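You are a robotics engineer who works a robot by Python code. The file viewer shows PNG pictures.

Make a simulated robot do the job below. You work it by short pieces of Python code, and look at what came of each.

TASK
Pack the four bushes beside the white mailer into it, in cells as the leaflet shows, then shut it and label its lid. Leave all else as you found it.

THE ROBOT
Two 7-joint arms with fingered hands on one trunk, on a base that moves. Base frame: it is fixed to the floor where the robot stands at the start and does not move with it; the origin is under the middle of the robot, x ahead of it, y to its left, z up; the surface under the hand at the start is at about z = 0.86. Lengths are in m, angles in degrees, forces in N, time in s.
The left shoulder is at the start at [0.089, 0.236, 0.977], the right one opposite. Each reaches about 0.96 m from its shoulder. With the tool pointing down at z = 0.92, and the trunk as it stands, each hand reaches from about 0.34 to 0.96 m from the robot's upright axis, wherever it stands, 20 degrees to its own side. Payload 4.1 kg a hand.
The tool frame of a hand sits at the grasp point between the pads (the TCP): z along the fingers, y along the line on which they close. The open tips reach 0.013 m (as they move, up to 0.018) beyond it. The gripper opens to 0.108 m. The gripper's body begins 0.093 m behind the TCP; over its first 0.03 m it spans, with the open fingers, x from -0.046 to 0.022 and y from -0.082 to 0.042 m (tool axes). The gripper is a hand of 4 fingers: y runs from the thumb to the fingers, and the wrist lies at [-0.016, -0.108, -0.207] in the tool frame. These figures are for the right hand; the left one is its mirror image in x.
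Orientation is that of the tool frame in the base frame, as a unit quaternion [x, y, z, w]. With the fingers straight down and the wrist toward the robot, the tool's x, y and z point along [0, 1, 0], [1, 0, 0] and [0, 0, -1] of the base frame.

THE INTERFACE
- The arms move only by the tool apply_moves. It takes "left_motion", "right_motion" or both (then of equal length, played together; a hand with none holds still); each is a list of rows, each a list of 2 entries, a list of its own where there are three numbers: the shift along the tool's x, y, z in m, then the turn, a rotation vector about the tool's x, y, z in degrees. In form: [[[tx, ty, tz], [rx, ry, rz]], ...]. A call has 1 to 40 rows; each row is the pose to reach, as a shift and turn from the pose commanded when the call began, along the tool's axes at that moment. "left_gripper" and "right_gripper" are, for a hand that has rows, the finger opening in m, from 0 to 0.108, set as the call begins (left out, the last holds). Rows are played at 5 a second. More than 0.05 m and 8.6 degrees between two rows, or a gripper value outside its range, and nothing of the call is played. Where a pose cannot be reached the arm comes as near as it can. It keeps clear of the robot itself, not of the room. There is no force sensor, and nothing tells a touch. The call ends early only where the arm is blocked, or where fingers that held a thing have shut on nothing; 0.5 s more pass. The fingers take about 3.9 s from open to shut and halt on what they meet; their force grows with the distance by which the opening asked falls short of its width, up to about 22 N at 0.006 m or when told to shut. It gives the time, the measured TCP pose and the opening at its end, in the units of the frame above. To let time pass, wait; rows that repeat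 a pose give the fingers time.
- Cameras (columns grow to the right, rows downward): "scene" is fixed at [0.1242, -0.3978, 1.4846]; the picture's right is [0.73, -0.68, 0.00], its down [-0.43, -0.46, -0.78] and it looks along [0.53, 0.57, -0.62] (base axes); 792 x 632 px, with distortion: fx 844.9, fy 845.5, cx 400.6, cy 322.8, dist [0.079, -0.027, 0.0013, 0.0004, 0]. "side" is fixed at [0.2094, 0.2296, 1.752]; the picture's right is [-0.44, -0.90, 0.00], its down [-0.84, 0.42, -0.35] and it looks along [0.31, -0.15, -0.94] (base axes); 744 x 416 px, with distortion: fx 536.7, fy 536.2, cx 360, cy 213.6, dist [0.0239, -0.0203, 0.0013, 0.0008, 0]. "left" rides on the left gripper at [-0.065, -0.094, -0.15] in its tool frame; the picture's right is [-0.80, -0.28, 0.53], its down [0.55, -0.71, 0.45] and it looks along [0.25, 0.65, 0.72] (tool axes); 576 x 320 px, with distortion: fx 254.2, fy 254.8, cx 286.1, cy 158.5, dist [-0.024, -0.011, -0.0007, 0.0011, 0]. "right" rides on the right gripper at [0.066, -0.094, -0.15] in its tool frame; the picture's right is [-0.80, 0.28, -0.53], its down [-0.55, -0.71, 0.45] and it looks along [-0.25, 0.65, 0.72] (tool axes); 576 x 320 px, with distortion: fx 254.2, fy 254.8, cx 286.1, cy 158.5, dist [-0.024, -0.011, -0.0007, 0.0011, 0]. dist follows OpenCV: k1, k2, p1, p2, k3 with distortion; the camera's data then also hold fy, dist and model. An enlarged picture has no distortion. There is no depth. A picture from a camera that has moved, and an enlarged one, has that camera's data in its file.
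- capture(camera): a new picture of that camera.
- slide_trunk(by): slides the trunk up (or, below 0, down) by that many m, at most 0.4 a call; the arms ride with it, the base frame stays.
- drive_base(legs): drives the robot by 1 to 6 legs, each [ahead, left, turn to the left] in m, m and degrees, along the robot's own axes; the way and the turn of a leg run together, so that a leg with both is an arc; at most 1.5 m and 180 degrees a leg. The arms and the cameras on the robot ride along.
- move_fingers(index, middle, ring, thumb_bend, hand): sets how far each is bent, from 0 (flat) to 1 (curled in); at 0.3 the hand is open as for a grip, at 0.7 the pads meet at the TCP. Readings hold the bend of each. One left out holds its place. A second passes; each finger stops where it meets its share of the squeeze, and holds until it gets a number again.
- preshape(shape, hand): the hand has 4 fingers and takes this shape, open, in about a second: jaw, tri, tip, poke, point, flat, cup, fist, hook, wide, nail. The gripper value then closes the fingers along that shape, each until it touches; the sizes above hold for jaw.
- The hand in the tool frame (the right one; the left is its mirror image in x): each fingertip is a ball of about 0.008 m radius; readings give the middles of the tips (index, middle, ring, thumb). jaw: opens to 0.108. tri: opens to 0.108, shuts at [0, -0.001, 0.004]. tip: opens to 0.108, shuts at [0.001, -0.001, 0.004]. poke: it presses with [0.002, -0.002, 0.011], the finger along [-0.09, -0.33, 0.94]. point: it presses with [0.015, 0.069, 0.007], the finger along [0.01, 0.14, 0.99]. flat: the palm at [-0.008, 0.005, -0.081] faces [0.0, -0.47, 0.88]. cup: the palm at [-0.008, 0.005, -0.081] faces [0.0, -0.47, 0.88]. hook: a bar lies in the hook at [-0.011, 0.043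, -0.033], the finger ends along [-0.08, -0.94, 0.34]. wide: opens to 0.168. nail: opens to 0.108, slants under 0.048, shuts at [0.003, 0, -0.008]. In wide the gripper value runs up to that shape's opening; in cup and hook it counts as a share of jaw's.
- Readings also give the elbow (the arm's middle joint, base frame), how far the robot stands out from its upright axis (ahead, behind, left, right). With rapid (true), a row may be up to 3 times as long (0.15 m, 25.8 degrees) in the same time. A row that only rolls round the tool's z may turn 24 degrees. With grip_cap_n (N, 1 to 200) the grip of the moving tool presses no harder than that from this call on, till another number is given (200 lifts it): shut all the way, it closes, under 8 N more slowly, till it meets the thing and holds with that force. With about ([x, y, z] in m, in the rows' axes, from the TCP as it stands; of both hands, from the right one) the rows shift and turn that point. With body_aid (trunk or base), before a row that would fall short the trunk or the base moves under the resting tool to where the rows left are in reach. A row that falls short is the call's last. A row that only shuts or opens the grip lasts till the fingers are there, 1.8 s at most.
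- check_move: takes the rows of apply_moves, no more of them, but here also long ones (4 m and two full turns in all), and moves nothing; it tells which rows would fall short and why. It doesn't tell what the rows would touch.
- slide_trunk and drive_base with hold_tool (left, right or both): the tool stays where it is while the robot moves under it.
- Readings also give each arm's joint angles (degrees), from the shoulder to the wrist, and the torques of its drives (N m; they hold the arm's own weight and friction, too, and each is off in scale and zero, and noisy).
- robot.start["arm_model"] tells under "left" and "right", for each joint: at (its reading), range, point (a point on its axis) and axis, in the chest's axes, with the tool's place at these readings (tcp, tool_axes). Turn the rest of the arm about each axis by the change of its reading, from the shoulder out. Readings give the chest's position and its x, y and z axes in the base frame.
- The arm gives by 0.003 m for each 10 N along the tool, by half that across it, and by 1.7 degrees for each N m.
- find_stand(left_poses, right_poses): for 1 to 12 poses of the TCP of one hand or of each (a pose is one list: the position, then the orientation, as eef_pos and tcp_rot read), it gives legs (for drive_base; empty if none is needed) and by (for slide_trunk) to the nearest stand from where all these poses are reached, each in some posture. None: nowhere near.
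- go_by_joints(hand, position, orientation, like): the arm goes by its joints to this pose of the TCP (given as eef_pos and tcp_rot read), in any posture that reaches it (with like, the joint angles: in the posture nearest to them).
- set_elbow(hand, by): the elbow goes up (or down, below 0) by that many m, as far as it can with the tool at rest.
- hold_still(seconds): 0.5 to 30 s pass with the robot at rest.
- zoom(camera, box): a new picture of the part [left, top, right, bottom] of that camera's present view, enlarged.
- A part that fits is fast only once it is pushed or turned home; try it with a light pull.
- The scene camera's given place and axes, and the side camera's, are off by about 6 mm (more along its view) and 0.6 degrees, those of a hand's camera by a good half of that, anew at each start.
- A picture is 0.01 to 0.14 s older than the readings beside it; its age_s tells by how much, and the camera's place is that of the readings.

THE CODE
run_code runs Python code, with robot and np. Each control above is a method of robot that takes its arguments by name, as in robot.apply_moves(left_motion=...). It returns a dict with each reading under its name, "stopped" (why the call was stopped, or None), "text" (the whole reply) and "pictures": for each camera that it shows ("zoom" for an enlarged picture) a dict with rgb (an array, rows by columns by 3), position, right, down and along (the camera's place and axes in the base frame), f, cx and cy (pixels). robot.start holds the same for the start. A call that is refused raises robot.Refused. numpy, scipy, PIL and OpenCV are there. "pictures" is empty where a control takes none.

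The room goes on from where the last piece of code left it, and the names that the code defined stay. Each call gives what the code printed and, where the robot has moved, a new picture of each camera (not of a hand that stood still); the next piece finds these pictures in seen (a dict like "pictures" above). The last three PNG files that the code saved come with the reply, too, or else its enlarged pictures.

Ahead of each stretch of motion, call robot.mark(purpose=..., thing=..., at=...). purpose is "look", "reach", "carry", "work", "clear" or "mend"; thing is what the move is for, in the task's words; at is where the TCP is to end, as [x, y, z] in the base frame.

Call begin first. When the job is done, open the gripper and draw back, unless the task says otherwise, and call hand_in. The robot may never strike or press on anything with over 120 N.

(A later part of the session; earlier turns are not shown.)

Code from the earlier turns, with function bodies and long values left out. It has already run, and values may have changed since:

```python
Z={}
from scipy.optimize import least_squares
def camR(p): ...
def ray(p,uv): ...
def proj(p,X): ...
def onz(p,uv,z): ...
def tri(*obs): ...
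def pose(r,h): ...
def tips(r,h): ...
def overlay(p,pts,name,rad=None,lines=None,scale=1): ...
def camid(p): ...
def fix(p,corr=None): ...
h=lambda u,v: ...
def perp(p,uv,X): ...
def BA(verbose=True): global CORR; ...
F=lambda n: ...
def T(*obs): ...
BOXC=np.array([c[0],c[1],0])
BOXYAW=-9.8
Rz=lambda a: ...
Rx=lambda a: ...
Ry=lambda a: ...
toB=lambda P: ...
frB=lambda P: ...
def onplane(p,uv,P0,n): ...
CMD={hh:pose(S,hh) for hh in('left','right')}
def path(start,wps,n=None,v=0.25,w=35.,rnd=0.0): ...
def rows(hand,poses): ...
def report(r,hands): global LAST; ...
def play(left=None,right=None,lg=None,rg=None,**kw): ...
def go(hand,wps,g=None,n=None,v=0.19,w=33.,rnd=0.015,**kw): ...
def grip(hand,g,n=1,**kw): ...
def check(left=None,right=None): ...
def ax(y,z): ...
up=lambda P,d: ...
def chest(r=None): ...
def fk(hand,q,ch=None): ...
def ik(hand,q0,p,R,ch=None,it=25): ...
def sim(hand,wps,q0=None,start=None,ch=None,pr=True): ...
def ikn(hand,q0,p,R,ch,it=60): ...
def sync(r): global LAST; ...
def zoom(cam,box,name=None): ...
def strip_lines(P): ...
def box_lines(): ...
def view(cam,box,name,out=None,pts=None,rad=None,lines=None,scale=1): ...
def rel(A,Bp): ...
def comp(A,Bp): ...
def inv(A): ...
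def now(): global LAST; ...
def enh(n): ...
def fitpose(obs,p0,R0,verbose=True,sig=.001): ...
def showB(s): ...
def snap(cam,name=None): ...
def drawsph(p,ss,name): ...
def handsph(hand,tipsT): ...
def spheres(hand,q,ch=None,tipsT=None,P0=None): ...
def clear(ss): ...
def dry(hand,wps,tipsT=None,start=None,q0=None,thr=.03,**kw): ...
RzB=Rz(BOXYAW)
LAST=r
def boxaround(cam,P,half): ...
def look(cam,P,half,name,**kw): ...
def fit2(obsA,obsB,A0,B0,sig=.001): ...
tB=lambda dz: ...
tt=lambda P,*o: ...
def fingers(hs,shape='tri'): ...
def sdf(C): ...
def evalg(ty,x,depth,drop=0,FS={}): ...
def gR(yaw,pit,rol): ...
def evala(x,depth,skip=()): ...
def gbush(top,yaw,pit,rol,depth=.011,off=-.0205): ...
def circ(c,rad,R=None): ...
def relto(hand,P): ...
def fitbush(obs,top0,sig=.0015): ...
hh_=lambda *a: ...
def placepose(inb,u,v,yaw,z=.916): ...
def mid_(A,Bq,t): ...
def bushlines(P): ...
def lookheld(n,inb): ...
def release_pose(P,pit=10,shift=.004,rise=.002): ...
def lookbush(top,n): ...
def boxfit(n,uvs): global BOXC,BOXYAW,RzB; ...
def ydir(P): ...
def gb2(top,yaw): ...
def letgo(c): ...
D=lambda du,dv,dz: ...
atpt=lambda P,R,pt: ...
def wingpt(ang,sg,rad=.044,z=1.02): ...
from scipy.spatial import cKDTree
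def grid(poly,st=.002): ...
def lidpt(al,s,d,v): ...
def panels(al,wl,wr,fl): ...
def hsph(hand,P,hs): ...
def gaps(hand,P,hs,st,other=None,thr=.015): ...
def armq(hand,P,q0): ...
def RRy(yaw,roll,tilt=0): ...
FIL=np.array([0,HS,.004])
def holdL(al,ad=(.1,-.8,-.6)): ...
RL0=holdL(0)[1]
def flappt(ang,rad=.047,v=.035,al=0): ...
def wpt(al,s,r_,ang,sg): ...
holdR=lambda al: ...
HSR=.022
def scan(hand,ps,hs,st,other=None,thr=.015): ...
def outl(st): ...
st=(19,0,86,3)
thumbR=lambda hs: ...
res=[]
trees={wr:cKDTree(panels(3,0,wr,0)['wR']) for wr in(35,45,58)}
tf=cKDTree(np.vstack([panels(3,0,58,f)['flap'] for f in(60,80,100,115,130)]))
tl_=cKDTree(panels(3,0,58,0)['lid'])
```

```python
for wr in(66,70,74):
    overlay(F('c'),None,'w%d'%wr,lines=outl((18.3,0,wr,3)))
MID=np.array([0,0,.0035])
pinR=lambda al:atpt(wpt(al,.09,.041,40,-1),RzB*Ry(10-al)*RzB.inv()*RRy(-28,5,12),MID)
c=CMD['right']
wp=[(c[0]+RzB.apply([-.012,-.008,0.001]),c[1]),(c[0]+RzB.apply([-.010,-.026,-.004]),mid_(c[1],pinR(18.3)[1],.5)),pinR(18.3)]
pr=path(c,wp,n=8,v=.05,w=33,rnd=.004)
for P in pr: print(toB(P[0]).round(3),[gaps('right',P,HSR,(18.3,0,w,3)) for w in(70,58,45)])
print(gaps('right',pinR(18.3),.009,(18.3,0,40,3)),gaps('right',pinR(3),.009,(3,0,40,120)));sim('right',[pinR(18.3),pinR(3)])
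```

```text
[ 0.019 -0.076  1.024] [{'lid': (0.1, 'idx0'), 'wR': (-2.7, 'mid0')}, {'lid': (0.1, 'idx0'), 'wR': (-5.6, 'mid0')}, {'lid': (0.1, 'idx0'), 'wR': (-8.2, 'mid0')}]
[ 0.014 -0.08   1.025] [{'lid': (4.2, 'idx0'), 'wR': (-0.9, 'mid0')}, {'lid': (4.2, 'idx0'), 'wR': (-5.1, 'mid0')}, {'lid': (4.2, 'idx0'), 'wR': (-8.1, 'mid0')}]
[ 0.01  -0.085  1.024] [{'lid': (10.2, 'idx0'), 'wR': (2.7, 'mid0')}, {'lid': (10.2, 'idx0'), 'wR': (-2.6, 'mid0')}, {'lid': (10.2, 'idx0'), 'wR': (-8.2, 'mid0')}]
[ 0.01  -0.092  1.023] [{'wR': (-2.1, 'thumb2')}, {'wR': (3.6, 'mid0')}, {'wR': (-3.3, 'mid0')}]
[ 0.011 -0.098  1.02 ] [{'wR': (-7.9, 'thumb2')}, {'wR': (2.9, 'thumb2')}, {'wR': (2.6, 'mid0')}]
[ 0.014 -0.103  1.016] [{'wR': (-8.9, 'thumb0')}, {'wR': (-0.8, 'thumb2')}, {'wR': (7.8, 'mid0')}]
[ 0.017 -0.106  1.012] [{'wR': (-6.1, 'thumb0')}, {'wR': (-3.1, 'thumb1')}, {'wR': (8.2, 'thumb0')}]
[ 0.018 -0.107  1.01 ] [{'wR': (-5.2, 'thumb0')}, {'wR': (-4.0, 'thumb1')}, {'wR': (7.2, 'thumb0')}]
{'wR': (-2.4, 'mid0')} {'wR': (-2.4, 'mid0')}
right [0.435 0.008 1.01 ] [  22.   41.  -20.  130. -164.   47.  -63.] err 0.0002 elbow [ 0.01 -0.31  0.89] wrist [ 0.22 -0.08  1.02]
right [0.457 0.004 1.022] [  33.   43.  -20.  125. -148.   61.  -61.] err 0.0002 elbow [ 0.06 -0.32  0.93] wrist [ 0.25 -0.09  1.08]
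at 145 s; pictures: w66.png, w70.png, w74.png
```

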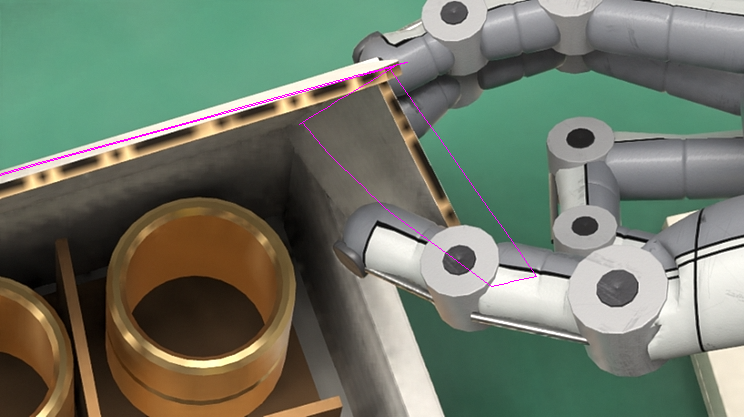

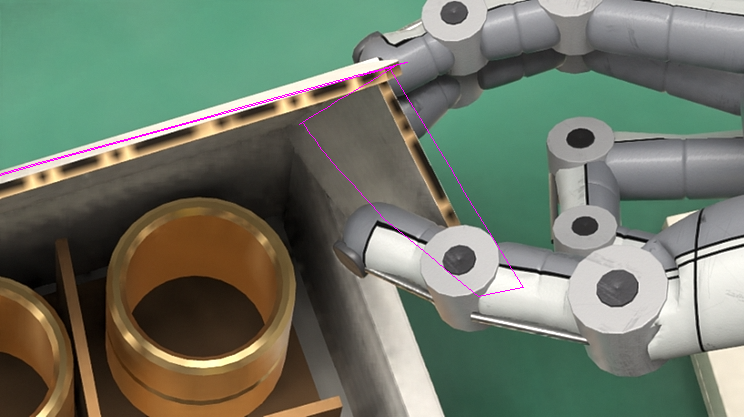

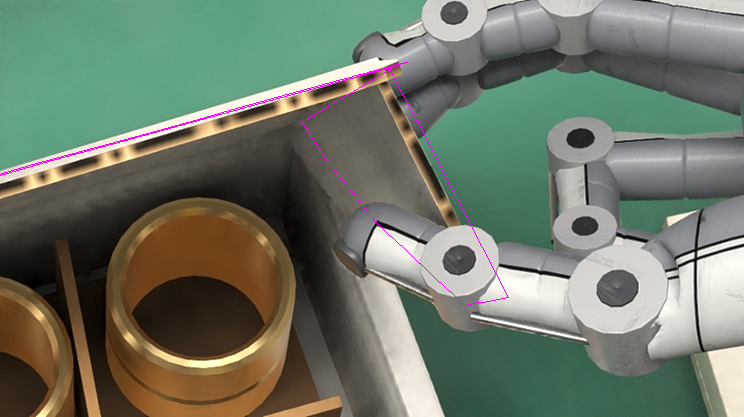

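```python
pinR=lambda al:atpt(wpt(al,.09,.041,38,-1),RzB*Ry((18.3-al)*.5)*RzB.inv()*RRy(-25,8,14),MID)
c=CMD['right']
wp=[(c[0]+RzB.apply([-.016,-.006,0.0]),c[1]),(c[0]+RzB.apply([-.014,-.018,-.013]),mid_(c[1],pinR(18.3)[1],.5)),pinR(18.3)]
robot.mark(purpose='mend',thing="mailer lid's right wing, pinched to steady the lid",at=wp[-1][0].tolist())
r=go('right',wp,n=8,v=.05,rnd=.003)
print(toB(tips(r,'right')))
look('right',frB([0.02,-.09,1.01]),.08,'a',scale=2);look('side',frB([0.02,-.09,1.0]),.05,'c',scale=1,lines=outl((18.3,0,55,3)))
```

```text
t 147.4 right [0.4355 0.0078 1.0108] err mm [-0.1  0.8 -0.1] deg [ 0.09 -0.38  0.15] w 0.0297 q [31.6, 49.6, -25.0, 128.4, -151.2, 53.2, -55.5]
[[ 0.0424 -0.1121  1.0158]
 [ 0.0376 -0.1148  0.9975]
 [-0.0177 -0.1595  1.0003]
 [-0.0003 -0.0945  1.0124]]
at 147 s; pictures: scene, right, side, a.png, c.png
```

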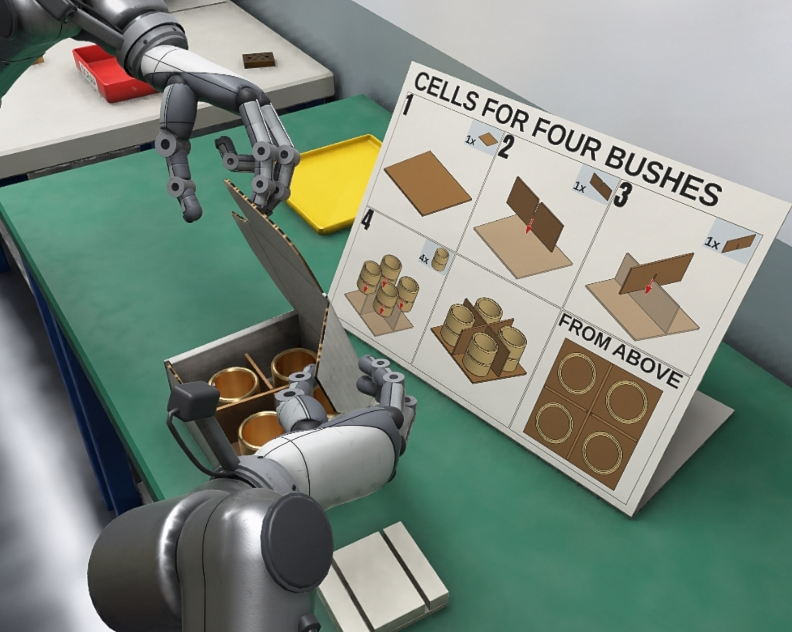

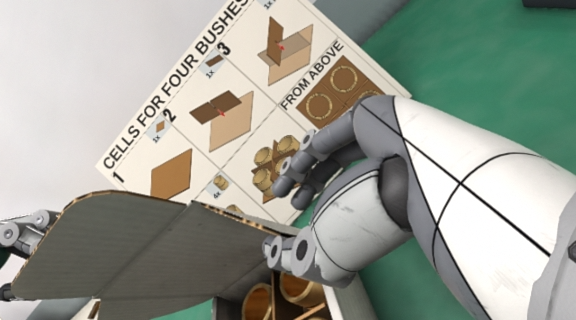

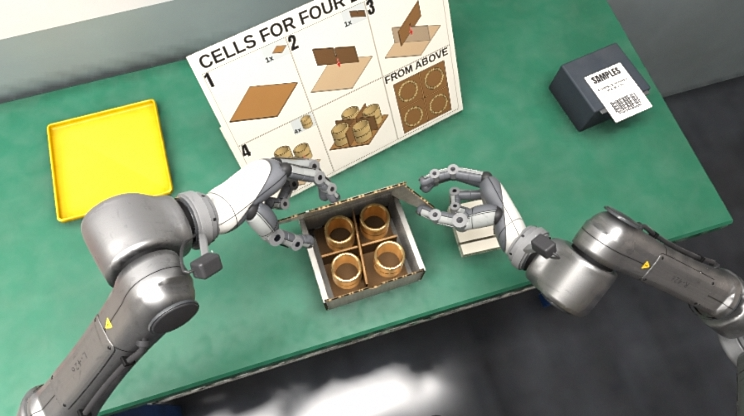

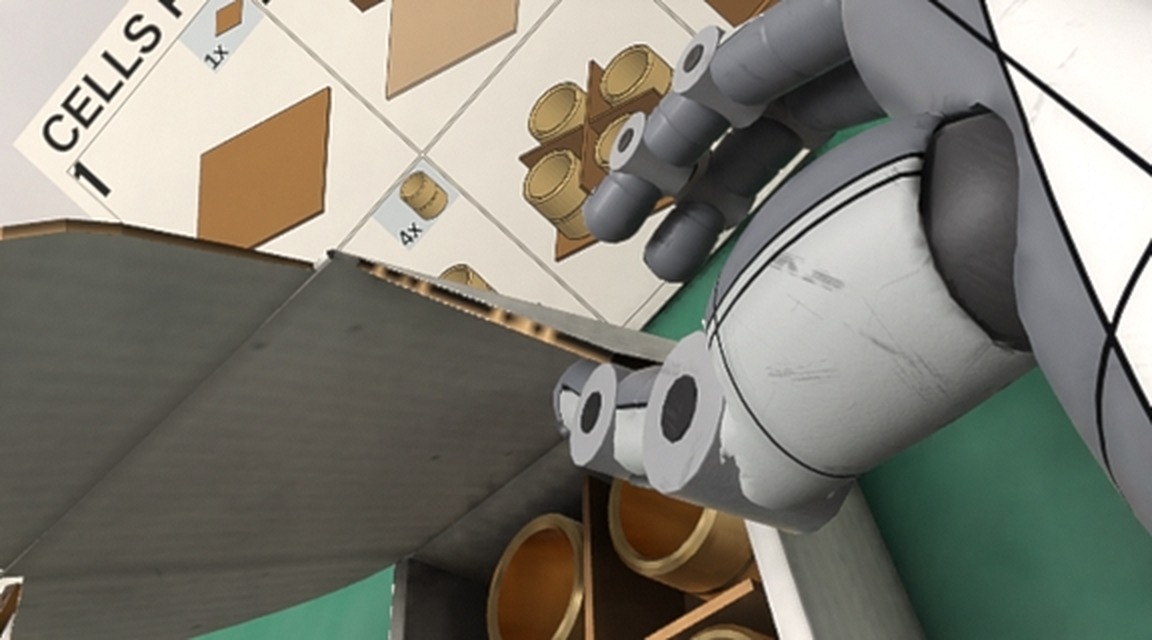

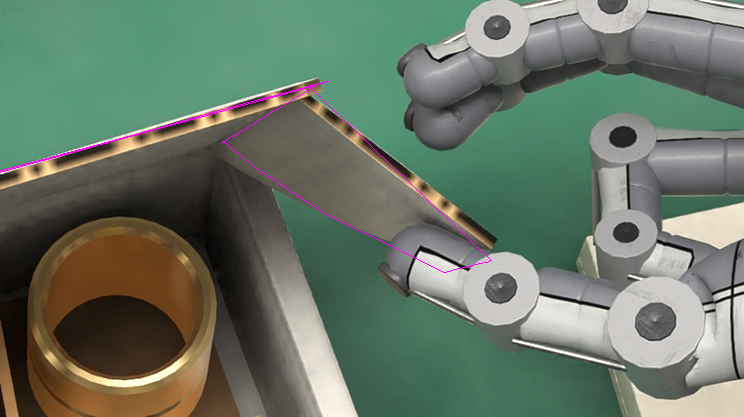

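```python
r=grip('right',0.0,n=1,grip_cap_n=12)
print(r['right_fingertips'],toB(tips(r,'right')))
look('side',frB([0.02,-.09,1.0]),.05,'c',scale=1,lines=outl((18.3,0,38,3)))
ft=np.array(r['right_fingertips'])
if not r['stopped']:
    n=7;e=(1-np.cos(np.arange(1,n+1)/n*np.pi))/2
    robot.mark(purpose='work',thing="mailer lid's tuck flap, creased",at=atpt(flappt(103),RL0,FIL)[0].tolist())
    r=play(right=[pinR(18.3-15.3*k) for k in e],left=[atpt(flappt(60+8*k,al=2,rad=.047-.004*k),RL0,FIL) for k in e])
    print(toB(tips(r,'left')),toB(tips(r,'right')))
    look('side',frB([0.03,0,1.04]),.10,'a',scale=2);look('scene',frB([0.05,0,1.05]),.12,'b',lines=outl((3,0,38,80)))
```

```text
t 149.3 right [0.4354 0.0067 1.0103] err mm [-0.2 -0.3 -0.6] deg [-0.01 -0.44 -0.13] w 0.0036 q [31.5, 49.6, -24.9, 128.5, -151.5, 53.3, -55.5]
[[0.008, 0.0037, 0.002], [-0.0091, 0.009, 0.0055], [-0.0271, -0.0065, -0.064], [0.0011, -0.0111, 0.0033]] [[ 0.025  -0.1065  1.017 ]
 [ 0.0274 -0.1085  0.9991]
 [-0.0191 -0.1654  1.0003]
 [ 0.011  -0.0998  1.012 ]]
t 151.2 left [0.4503 0.1719 1.088 ] err mm [ 1.3 -0.2  2.8] deg [-0.15 -0.41  0.3 ] w 0.0495 q [47.5, 52.6, -19.4, 121.6, 92.0, -65.4, 38.5]
t 151.2 right [0.457  0.002  1.0202] err mm [-0.7 -1.1 -1.9] deg [-0.17 -0.28  0.12] w 0.0017 q [38.3, 50.5, -25.9, 123.0, -140.8, 57.7, -56.5]
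[[ 0.0224  0.0302  1.0965]
 [ 0.0343  0.0403  1.0852]
 [ 0.0314  0.1109  1.1154]
 [-0.0196  0.0778  1.0773]] [[ 0.0466 -0.1056  1.0265]
 [ 0.0501 -0.1111  1.0091]
 [ 0.0008 -0.173   1.0176]
 [ 0.0333 -0.1007  1.023 ]]
at 151 s; pictures: scene, right, left, side, c.png, a.png, b.png
```

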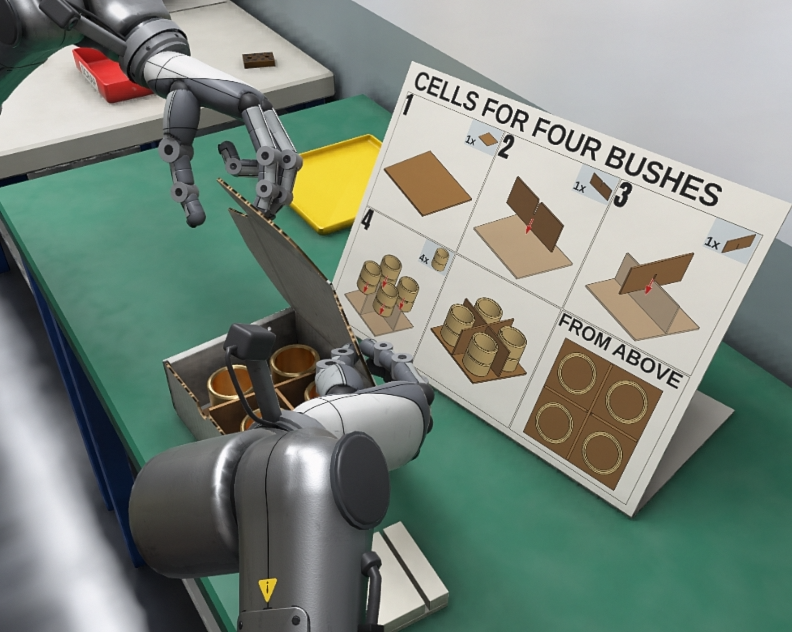

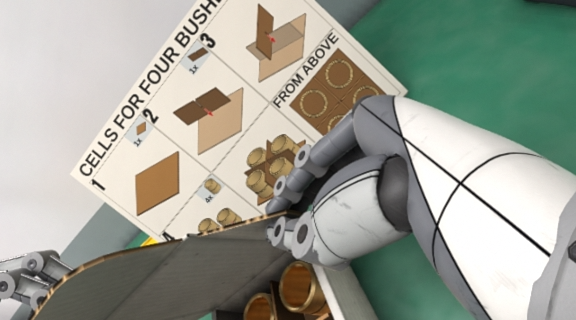

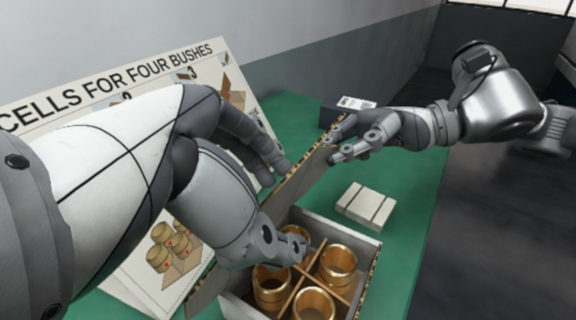

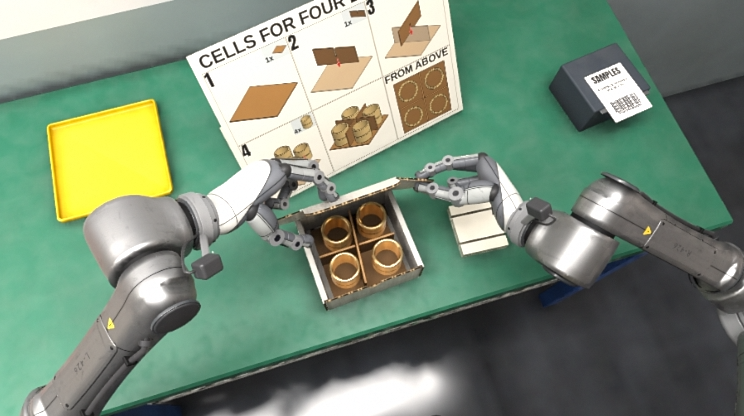

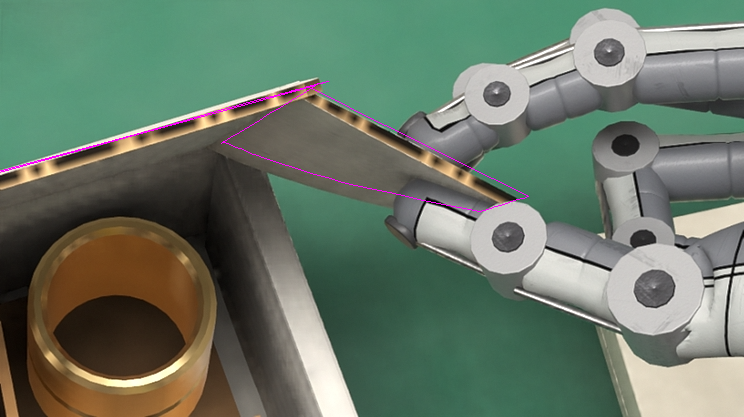

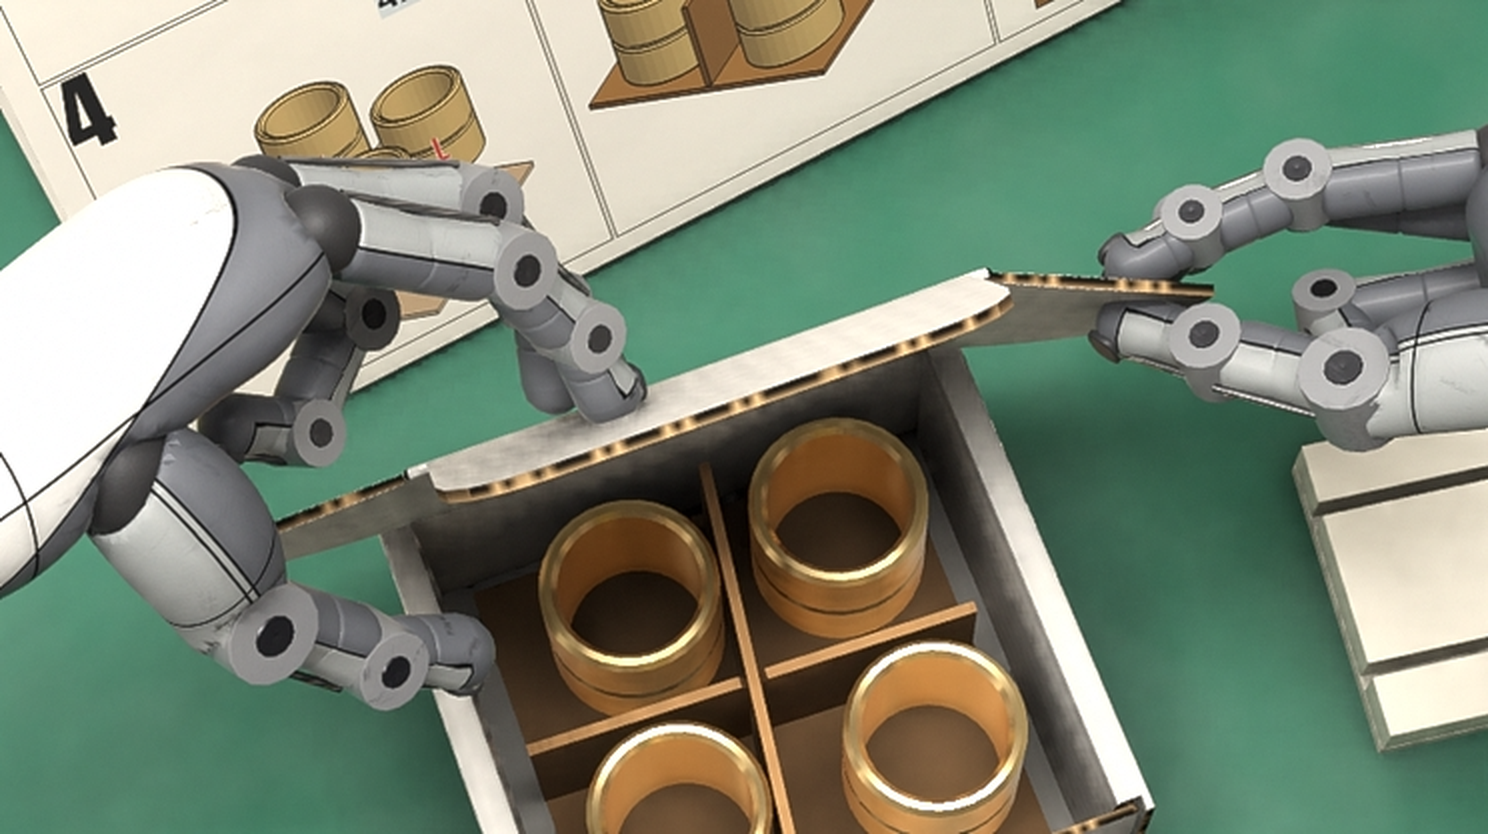

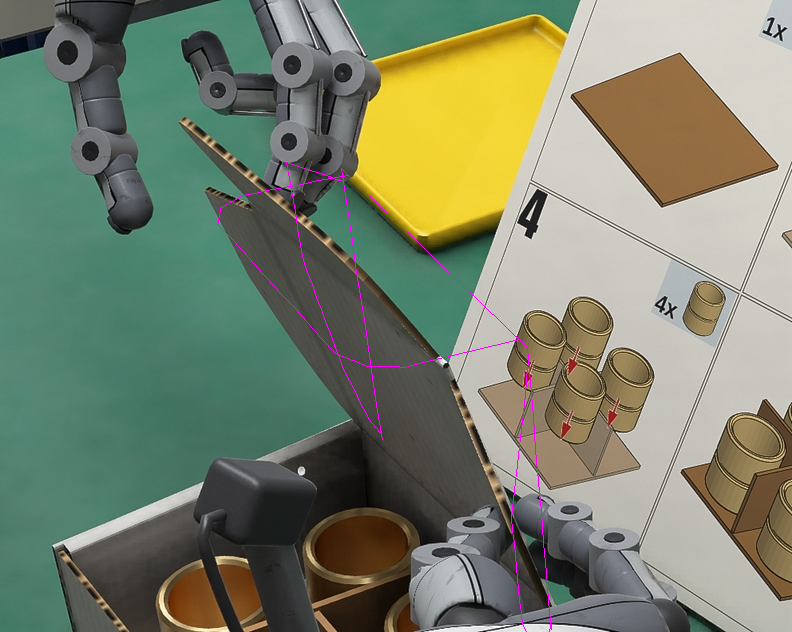

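```python
Z['si22']=Z['a'];Z['sc22']=Z['b']
look('side',frB([0,0,.95]),.11,'bx22',scale=2)
look('left',frB([0.02,0,1.0]),.13,'L22',scale=2)
look('right',frB([0.02,0,1.03]),.13,'R22',scale=2)
print(LAST['left_joint torques'],LAST['right_joint torques'])
```

```text
[15.29, 7.57, 7.08, 3.12, -0.06, 0.14, -0.03] [20.01, 9.95, 11.09, 3.99, 0.15, -2.99, 0.32]
at 151 s; pictures: bx22.png, L22.png, R22.png
```

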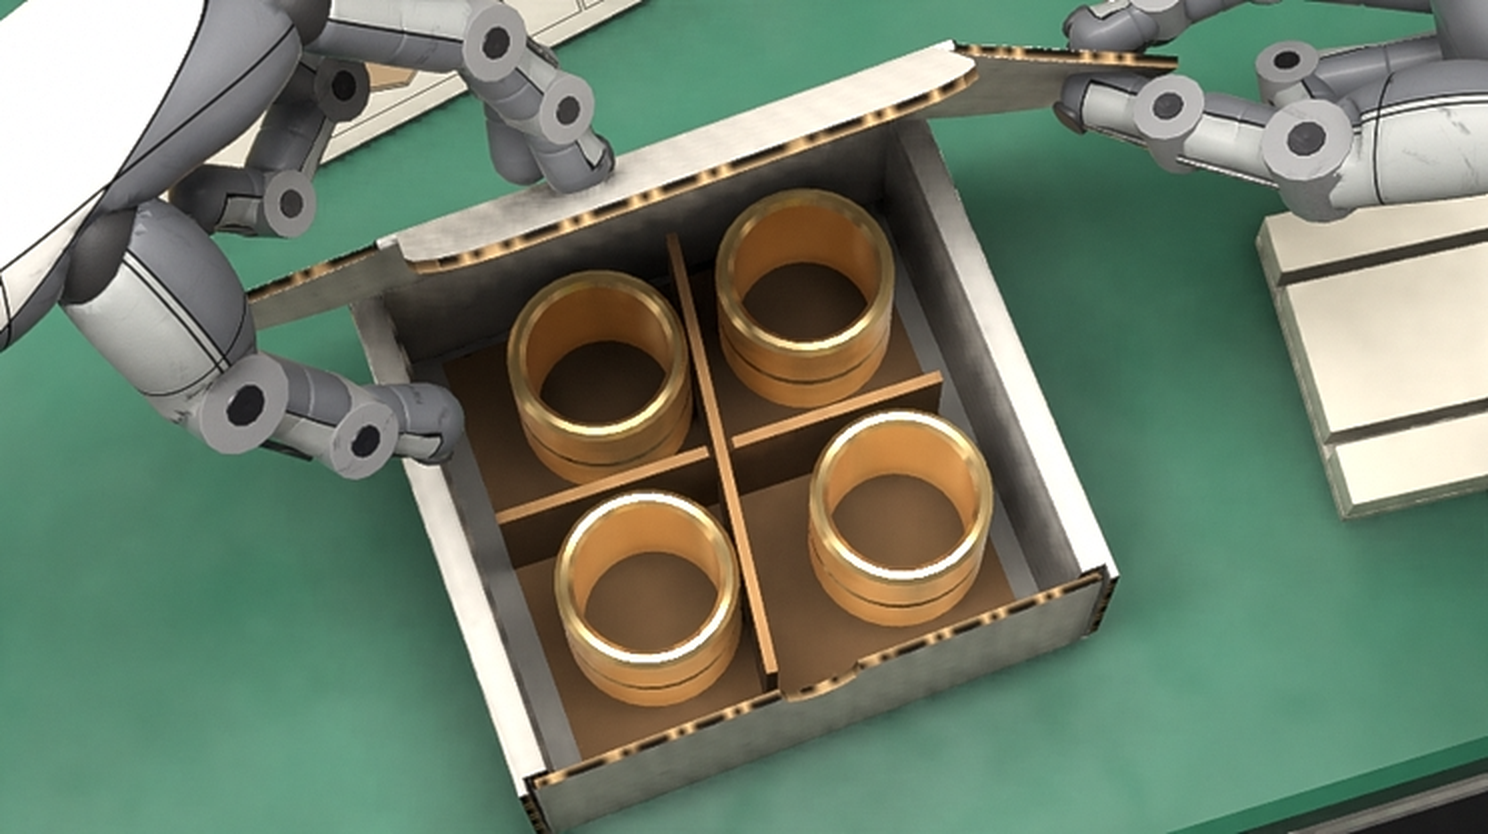

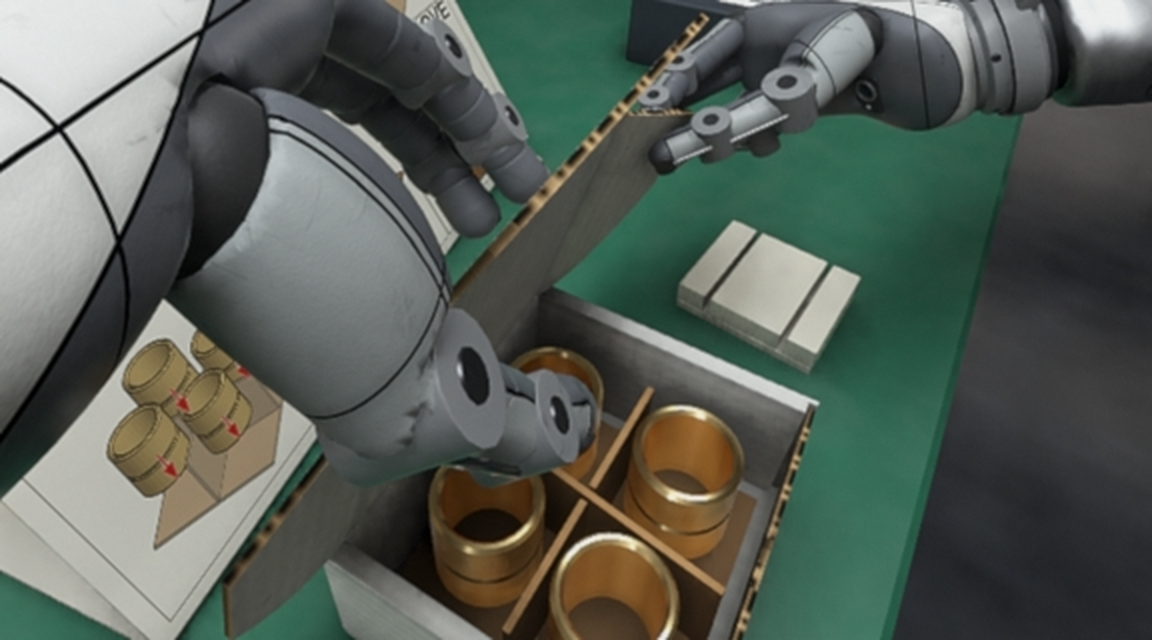

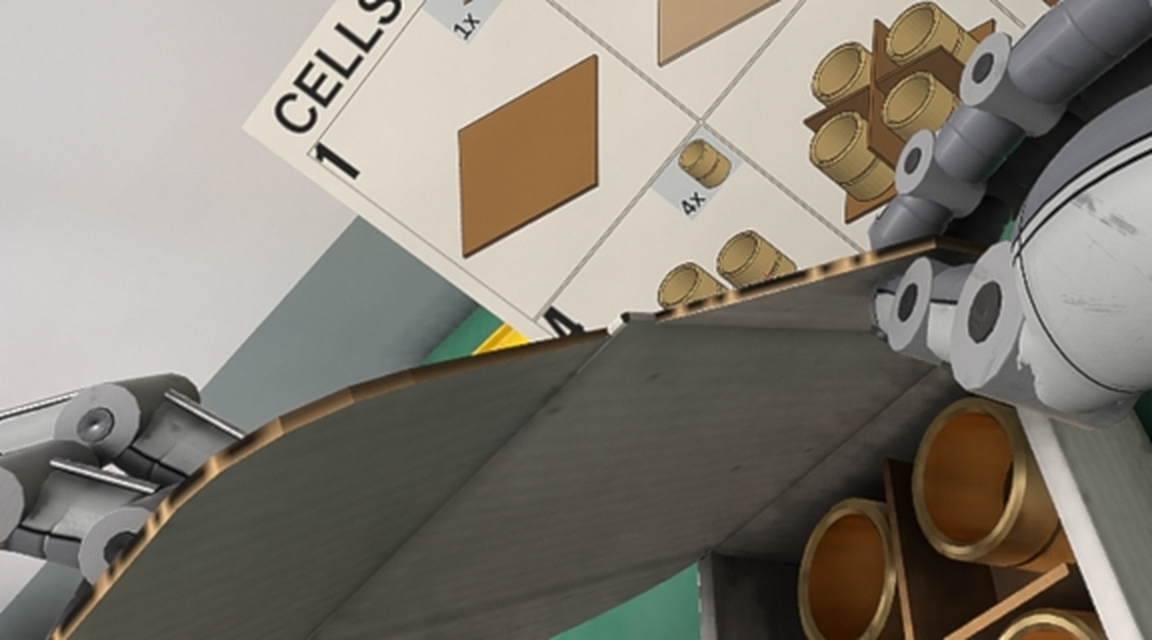

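```python
def feat(k,st):
    al,wl,wr,fl=st
    if k in('FL','FR','BL','BR'): return np.array([.0735*(1 if k[0]=='B' else -1),.084*(1 if k[1]=='L' else -1),.932])
    if k in('TL','TR'): return lidpt(al,.142,0,.0715*(1 if k[1]=='L' else -1))
    if k[0]=='w': return wpt(al,.114 if k[2]=='t' else .063,.059,wl if k[1]=='L' else wr,1 if k[1]=='L' else -1)
    if k[0]=='f': return flappt(fl,.063,.049*(1 if k[1]=='L' else -1),al)
def fitbox(obs,st0):
    global BOXC,BOXYAW,RzB
    Fs={a:F(a) for a,_,_ in obs}
    def res(x): return np.concatenate([perp(Fs[a],uv,Rz(x[2]).apply(feat(k,x[3:]))+[x[0],x[1],0])*1000 for a,uv,k in obs]+[(x[3:]-st0)*.01,(x[:2]-BOXC[:2])*50,[(x[2]-BOXYAW)*.05]])
    s=least_squares(res,np.r_[BOXC[:2],BOXYAW,st0],x_scale=[.001,.001,1,1,1,1,1])
    BOXC=np.r_[s.x[:2],0];BOXYAW=s.x[2];RzB=Rz(BOXYAW)
    print('box',BOXC,round(BOXYAW,2),'lid,wL,wR,flap',s.x[3:].round(1),'res',np.linalg.norm(s.fun[:3*len(obs)].reshape(-1,3),axis=1).round(1));return s.x[3:]
st=fitbox([('bx22',h(519,795),'FL'),('bx22',h(1119,574),'FR'),('bx22',h(953,41),'TR'),('bx22',h(376,240),'TL'),('bx22',h(1177,62),'wRt'),('bx22',h(440,268),'fL'),('bx22',h(935,97),'fR'),('sc22',(444,362),'TR'),('sc22',(53,546),'FL'),('R22',h(627,316),'TR'),('R22',h(936,241),'wRt'),('L22',h(226,584),'wLt'),('L22',h(326,561),'BL'),('sc22',(207,188),'wLt')],np.array([15,0,25,12.]))
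```

```text
box [0.4395 0.1233 0.    ] -6.07 lid,wL,wR,flap [16.7  1.7 19.2 14.1] res [ 2.   2.6  0.2  0.1  1.3 13.   1.9  2.6  2.6  1.3  0.6  1.7  3.5  1.8]
at 151 s; pictures: none, as the robot has not moved
```

```python
HSR=.038
supR=lambda al,v=-.063:atpt(lidpt(al,.112,.0105,v),RRy(0,-al-6,8),thumbR(HSR))
t0=toB(tips(LAST,'right')[3]);print(t0,toB(tips(LAST,'left')))
w1=atpt(t0+[-.004,-.002,.008],supR(17)[1],thumbR(HSR))
sim('right',[w1,supR(17),supR(3)])
for w in(0,4,8,15): print(w,gaps('right',supR(17),HSR,(17,0,w,10)),gaps('right',supR(3),HSR,(3,0,w,122)))
for w in(15,25,35): print('w1',w,gaps('right',w1,HSR,(17,0,w,10)))
for v in(-.095,-.085,-.075):
    print(v,[gaps('right',supR(17,v),HSR,(17,0,w,10)) for w in(0,6)])
check(right=[w1,supR(17),supR(3)])
```

```text
[ 0.0229 -0.1102  1.023 ] [[ 0.0208  0.0212  1.0965]
 [ 0.0334  0.0304  1.0852]
 [ 0.0353  0.101   1.1154]
 [-0.0178  0.0715  1.0773]]
right [0.48  0.006 1.05 ] [  68.   64.  -76.   94. -134.  -27.  -73.] err 0.0002 elbow [ 0.11 -0.38  1.14] wrist [ 0.36 -0.2   1.02]
right [0.496 0.054 1.055] [  68.   58.  -74.   93. -132.  -22.  -77.] err 0.0 elbow [ 0.14 -0.35  1.13] wrist [ 0.38 -0.15  1.03]
right [0.526 0.049 1.054] [  77.   58.  -83.   90. -130.  -18.  -61.] err 0.0002 elbow [ 0.16 -0.34  1.17] wrist [ 0.4  -0.15  1.05]
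0 {'lid': (1.2, 'thumb0'), 'wR': (-3.8, 'thumb12')} {'lid': (1.2, 'thumb0'), 'wR': (-2.0, 'thumb12'), 'flap': (4.5, 'thumb1')}
4 {'lid': (1.2, 'thumb0'), 'wR': (-5.8, 'thumb12')} {'lid': (1.2, 'thumb0'), 'wR': (-4.4, 'thumb12'), 'flap': (4.5, 'thumb1')}
8 {'lid': (1.2, 'thumb0'), 'wR': (-6.7, 'thumb11')} {'lid': (1.2, 'thumb0'), 'wR': (-5.9, 'thumb12'), 'flap': (4.5, 'thumb1')}
15 {'lid': (1.2, 'thumb0'), 'wR': (-9.0, 'thumb8')} {'lid': (1.2, 'thumb0'), 'wR': (-7.5, 'thumb8'), 'flap': (4.5, 'thumb1')}
w1 15 {'wR': (0.4, 'thumb3')}
w1 25 {'wR': (-8.6, 'thumb2')}
w1 35 {'wR': (-6.1, 'thumb0')}
-0.095 [{'wR': (1.3, 'thumb0')}, {'wR': (-2.0, 'thumb6')}]
-0.085 [{'lid': (6.9, 'thumb0'), 'wR': (1.3, 'thumb0')}, {'lid': (6.9, 'thumb0'), 'wR': (-2.8, 'thumb7')}]
-0.075 [{'lid': (1.5, 'thumb0'), 'wR': (0.5, 'thumb11')}, {'lid': (1.5, 'thumb0'), 'wR': (-3.3, 'thumb8')}]
every row is in reach
right fingertips at the last pose, as now bent (base frame): [[0.527, 0.053, 1.062], [0.538, 0.052, 1.048], [0.517, -0.025, 1.037], [0.515, 0.053, 1.054]]
at 151 s; pictures: scene, side
```

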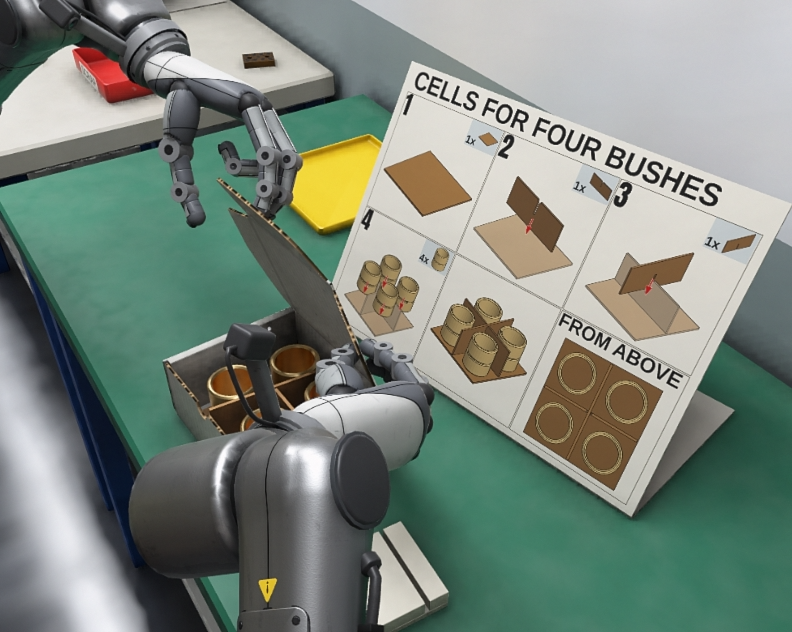

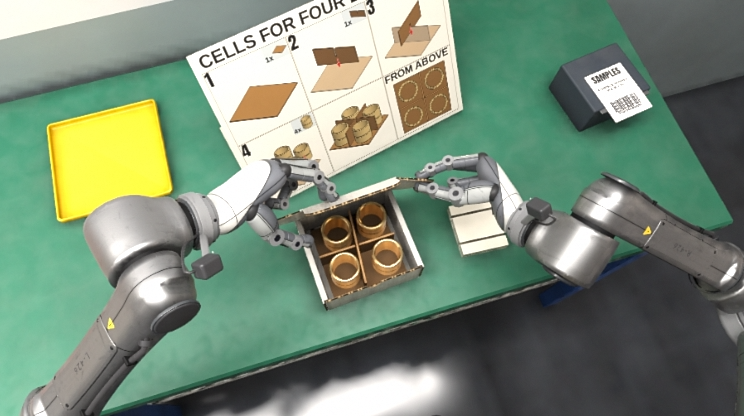

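```python
RRc=CMD['right'][1];print((RzB.inv()*RRc).as_matrix().T)
THW=np.array([-.007,-.061,.002])
t0w=CMD['right'][0]+RRc.apply([.001,-.010,.003])
n=17
ps=[(t0w+RzB.apply([-.006,0,.008])*min(1,(i+1)/6)-RRc.apply(thumbR(.010+.051*(i+1)/n)),RRc) for i in range(n)]
dry('right',[ps[-1]])
robot.mark(purpose='mend',thing="mailer lid, backed by the right thumb",at=atpt(lidpt(17,.11,.0105,-.063),RRc,THW)[0].tolist())
r=play(right=ps,rg=.108,grip_cap_n=200)
print(r['right_fingertips'],toB(tips(r,'right')))
look('side',frB([0.03,-.09,1.0]),.08,'a',scale=2)
```

```text
[[ 0.3632  0.134   0.922 ]
 [ 0.825  -0.5062 -0.2514]
 [ 0.433   0.852  -0.2944]]
right q [  41.   52.  -27.  114. -135.   52.  -62.] ikerr 0.0001 elbow [ 0.07 -0.36  1.  ] {}
t 154.9 right [ 0.4947 -0.0253  1.0247] err mm [0.8 0.3 0.1] deg [ 0.08 -0.04  0.1 ] w 0.1079 q [40.4, 51.9, -26.7, 114.4, -135.4, 51.7, -61.8]
[[0.0102, 0.0617, 0.0044], [-0.0093, 0.0614, 0.0037], [-0.027, -0.0069, -0.0606], [-0.0069, -0.0606, 0.0007]] [[ 0.1272 -0.168   1.0173]
 [ 0.1195 -0.171   0.9996]
 [ 0.0289 -0.1938  1.0193]
 [ 0.0183 -0.1117  1.0334]]
at 155 s; pictures: scene, right, side, a.png
```

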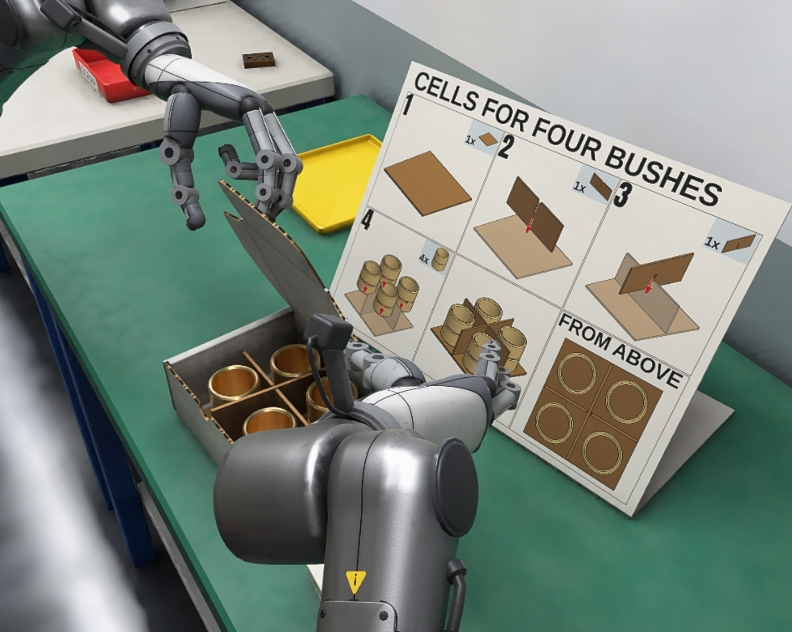

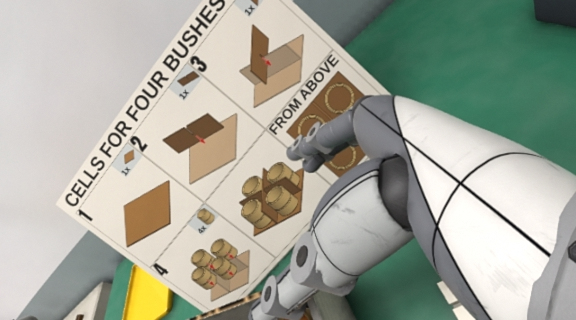

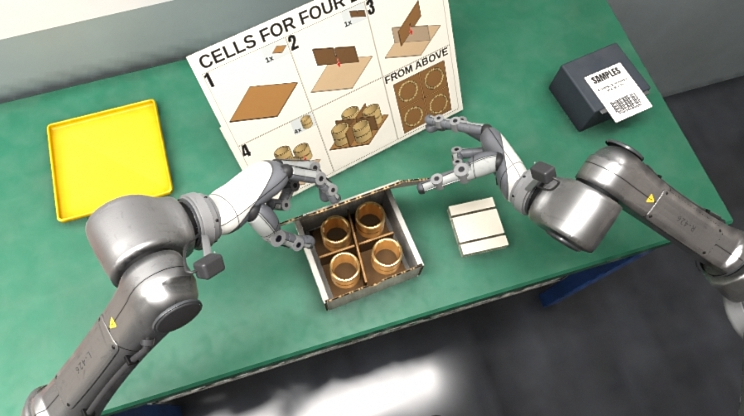

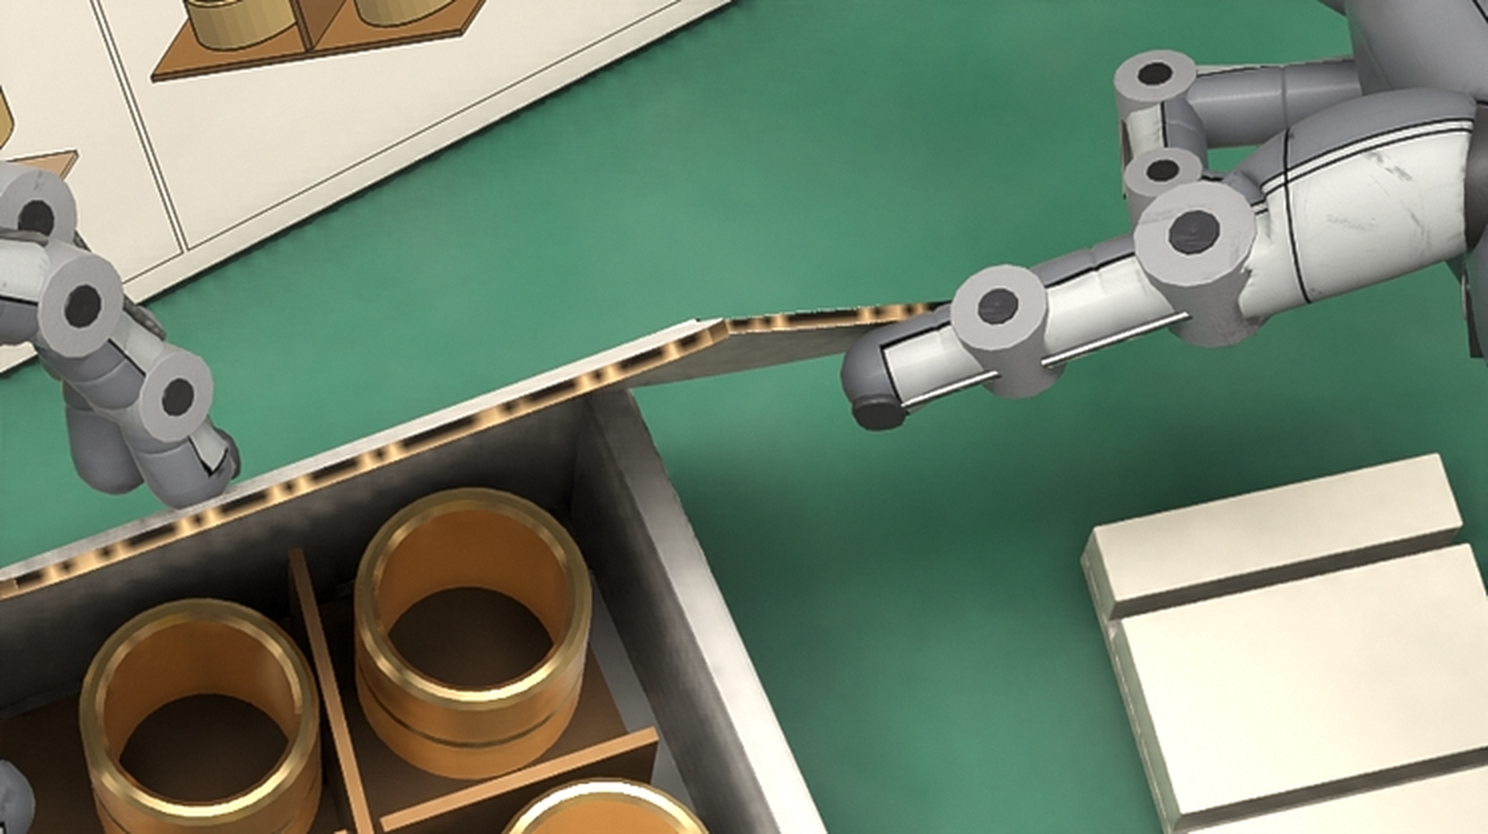

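```python
r=robot.preshape(shape='jaw',hand='right');LAST=r;print(r['right_fingertips'])
supR=lambda al:atpt(lidpt(al,.11,.012,-.060),RRc,THW)
r=go('right',[supR(19)],n=6)
print(toB(tips(r,'right')))
look('side',frB([0.03,-.06,1.0]),.09,'a',scale=2,lines=box_lines())
```

```text
[[0.0093, 0.0608, 0.0038], [-0.0093, 0.0614, 0.0037], [-0.0291, 0.0535, 0.002], [-0.0069, -0.0606, 0.0007]]
t 157.5 right [0.5067 0.0239 1.0264] err mm [-0.5 -0.1  2.1] deg [ 0.05 -0.34  0.08] w 0.1023 q [43.9, 44.9, -29.1, 114.4, -142.1, 57.0, -58.4]
[[ 0.1326 -0.118   1.0189]
 [ 0.1264 -0.1208  1.0015]
 [ 0.1183 -0.127   0.9852]
 [ 0.028  -0.0622  1.0339]]
at 158 s; pictures: scene, right, side, a.png
```

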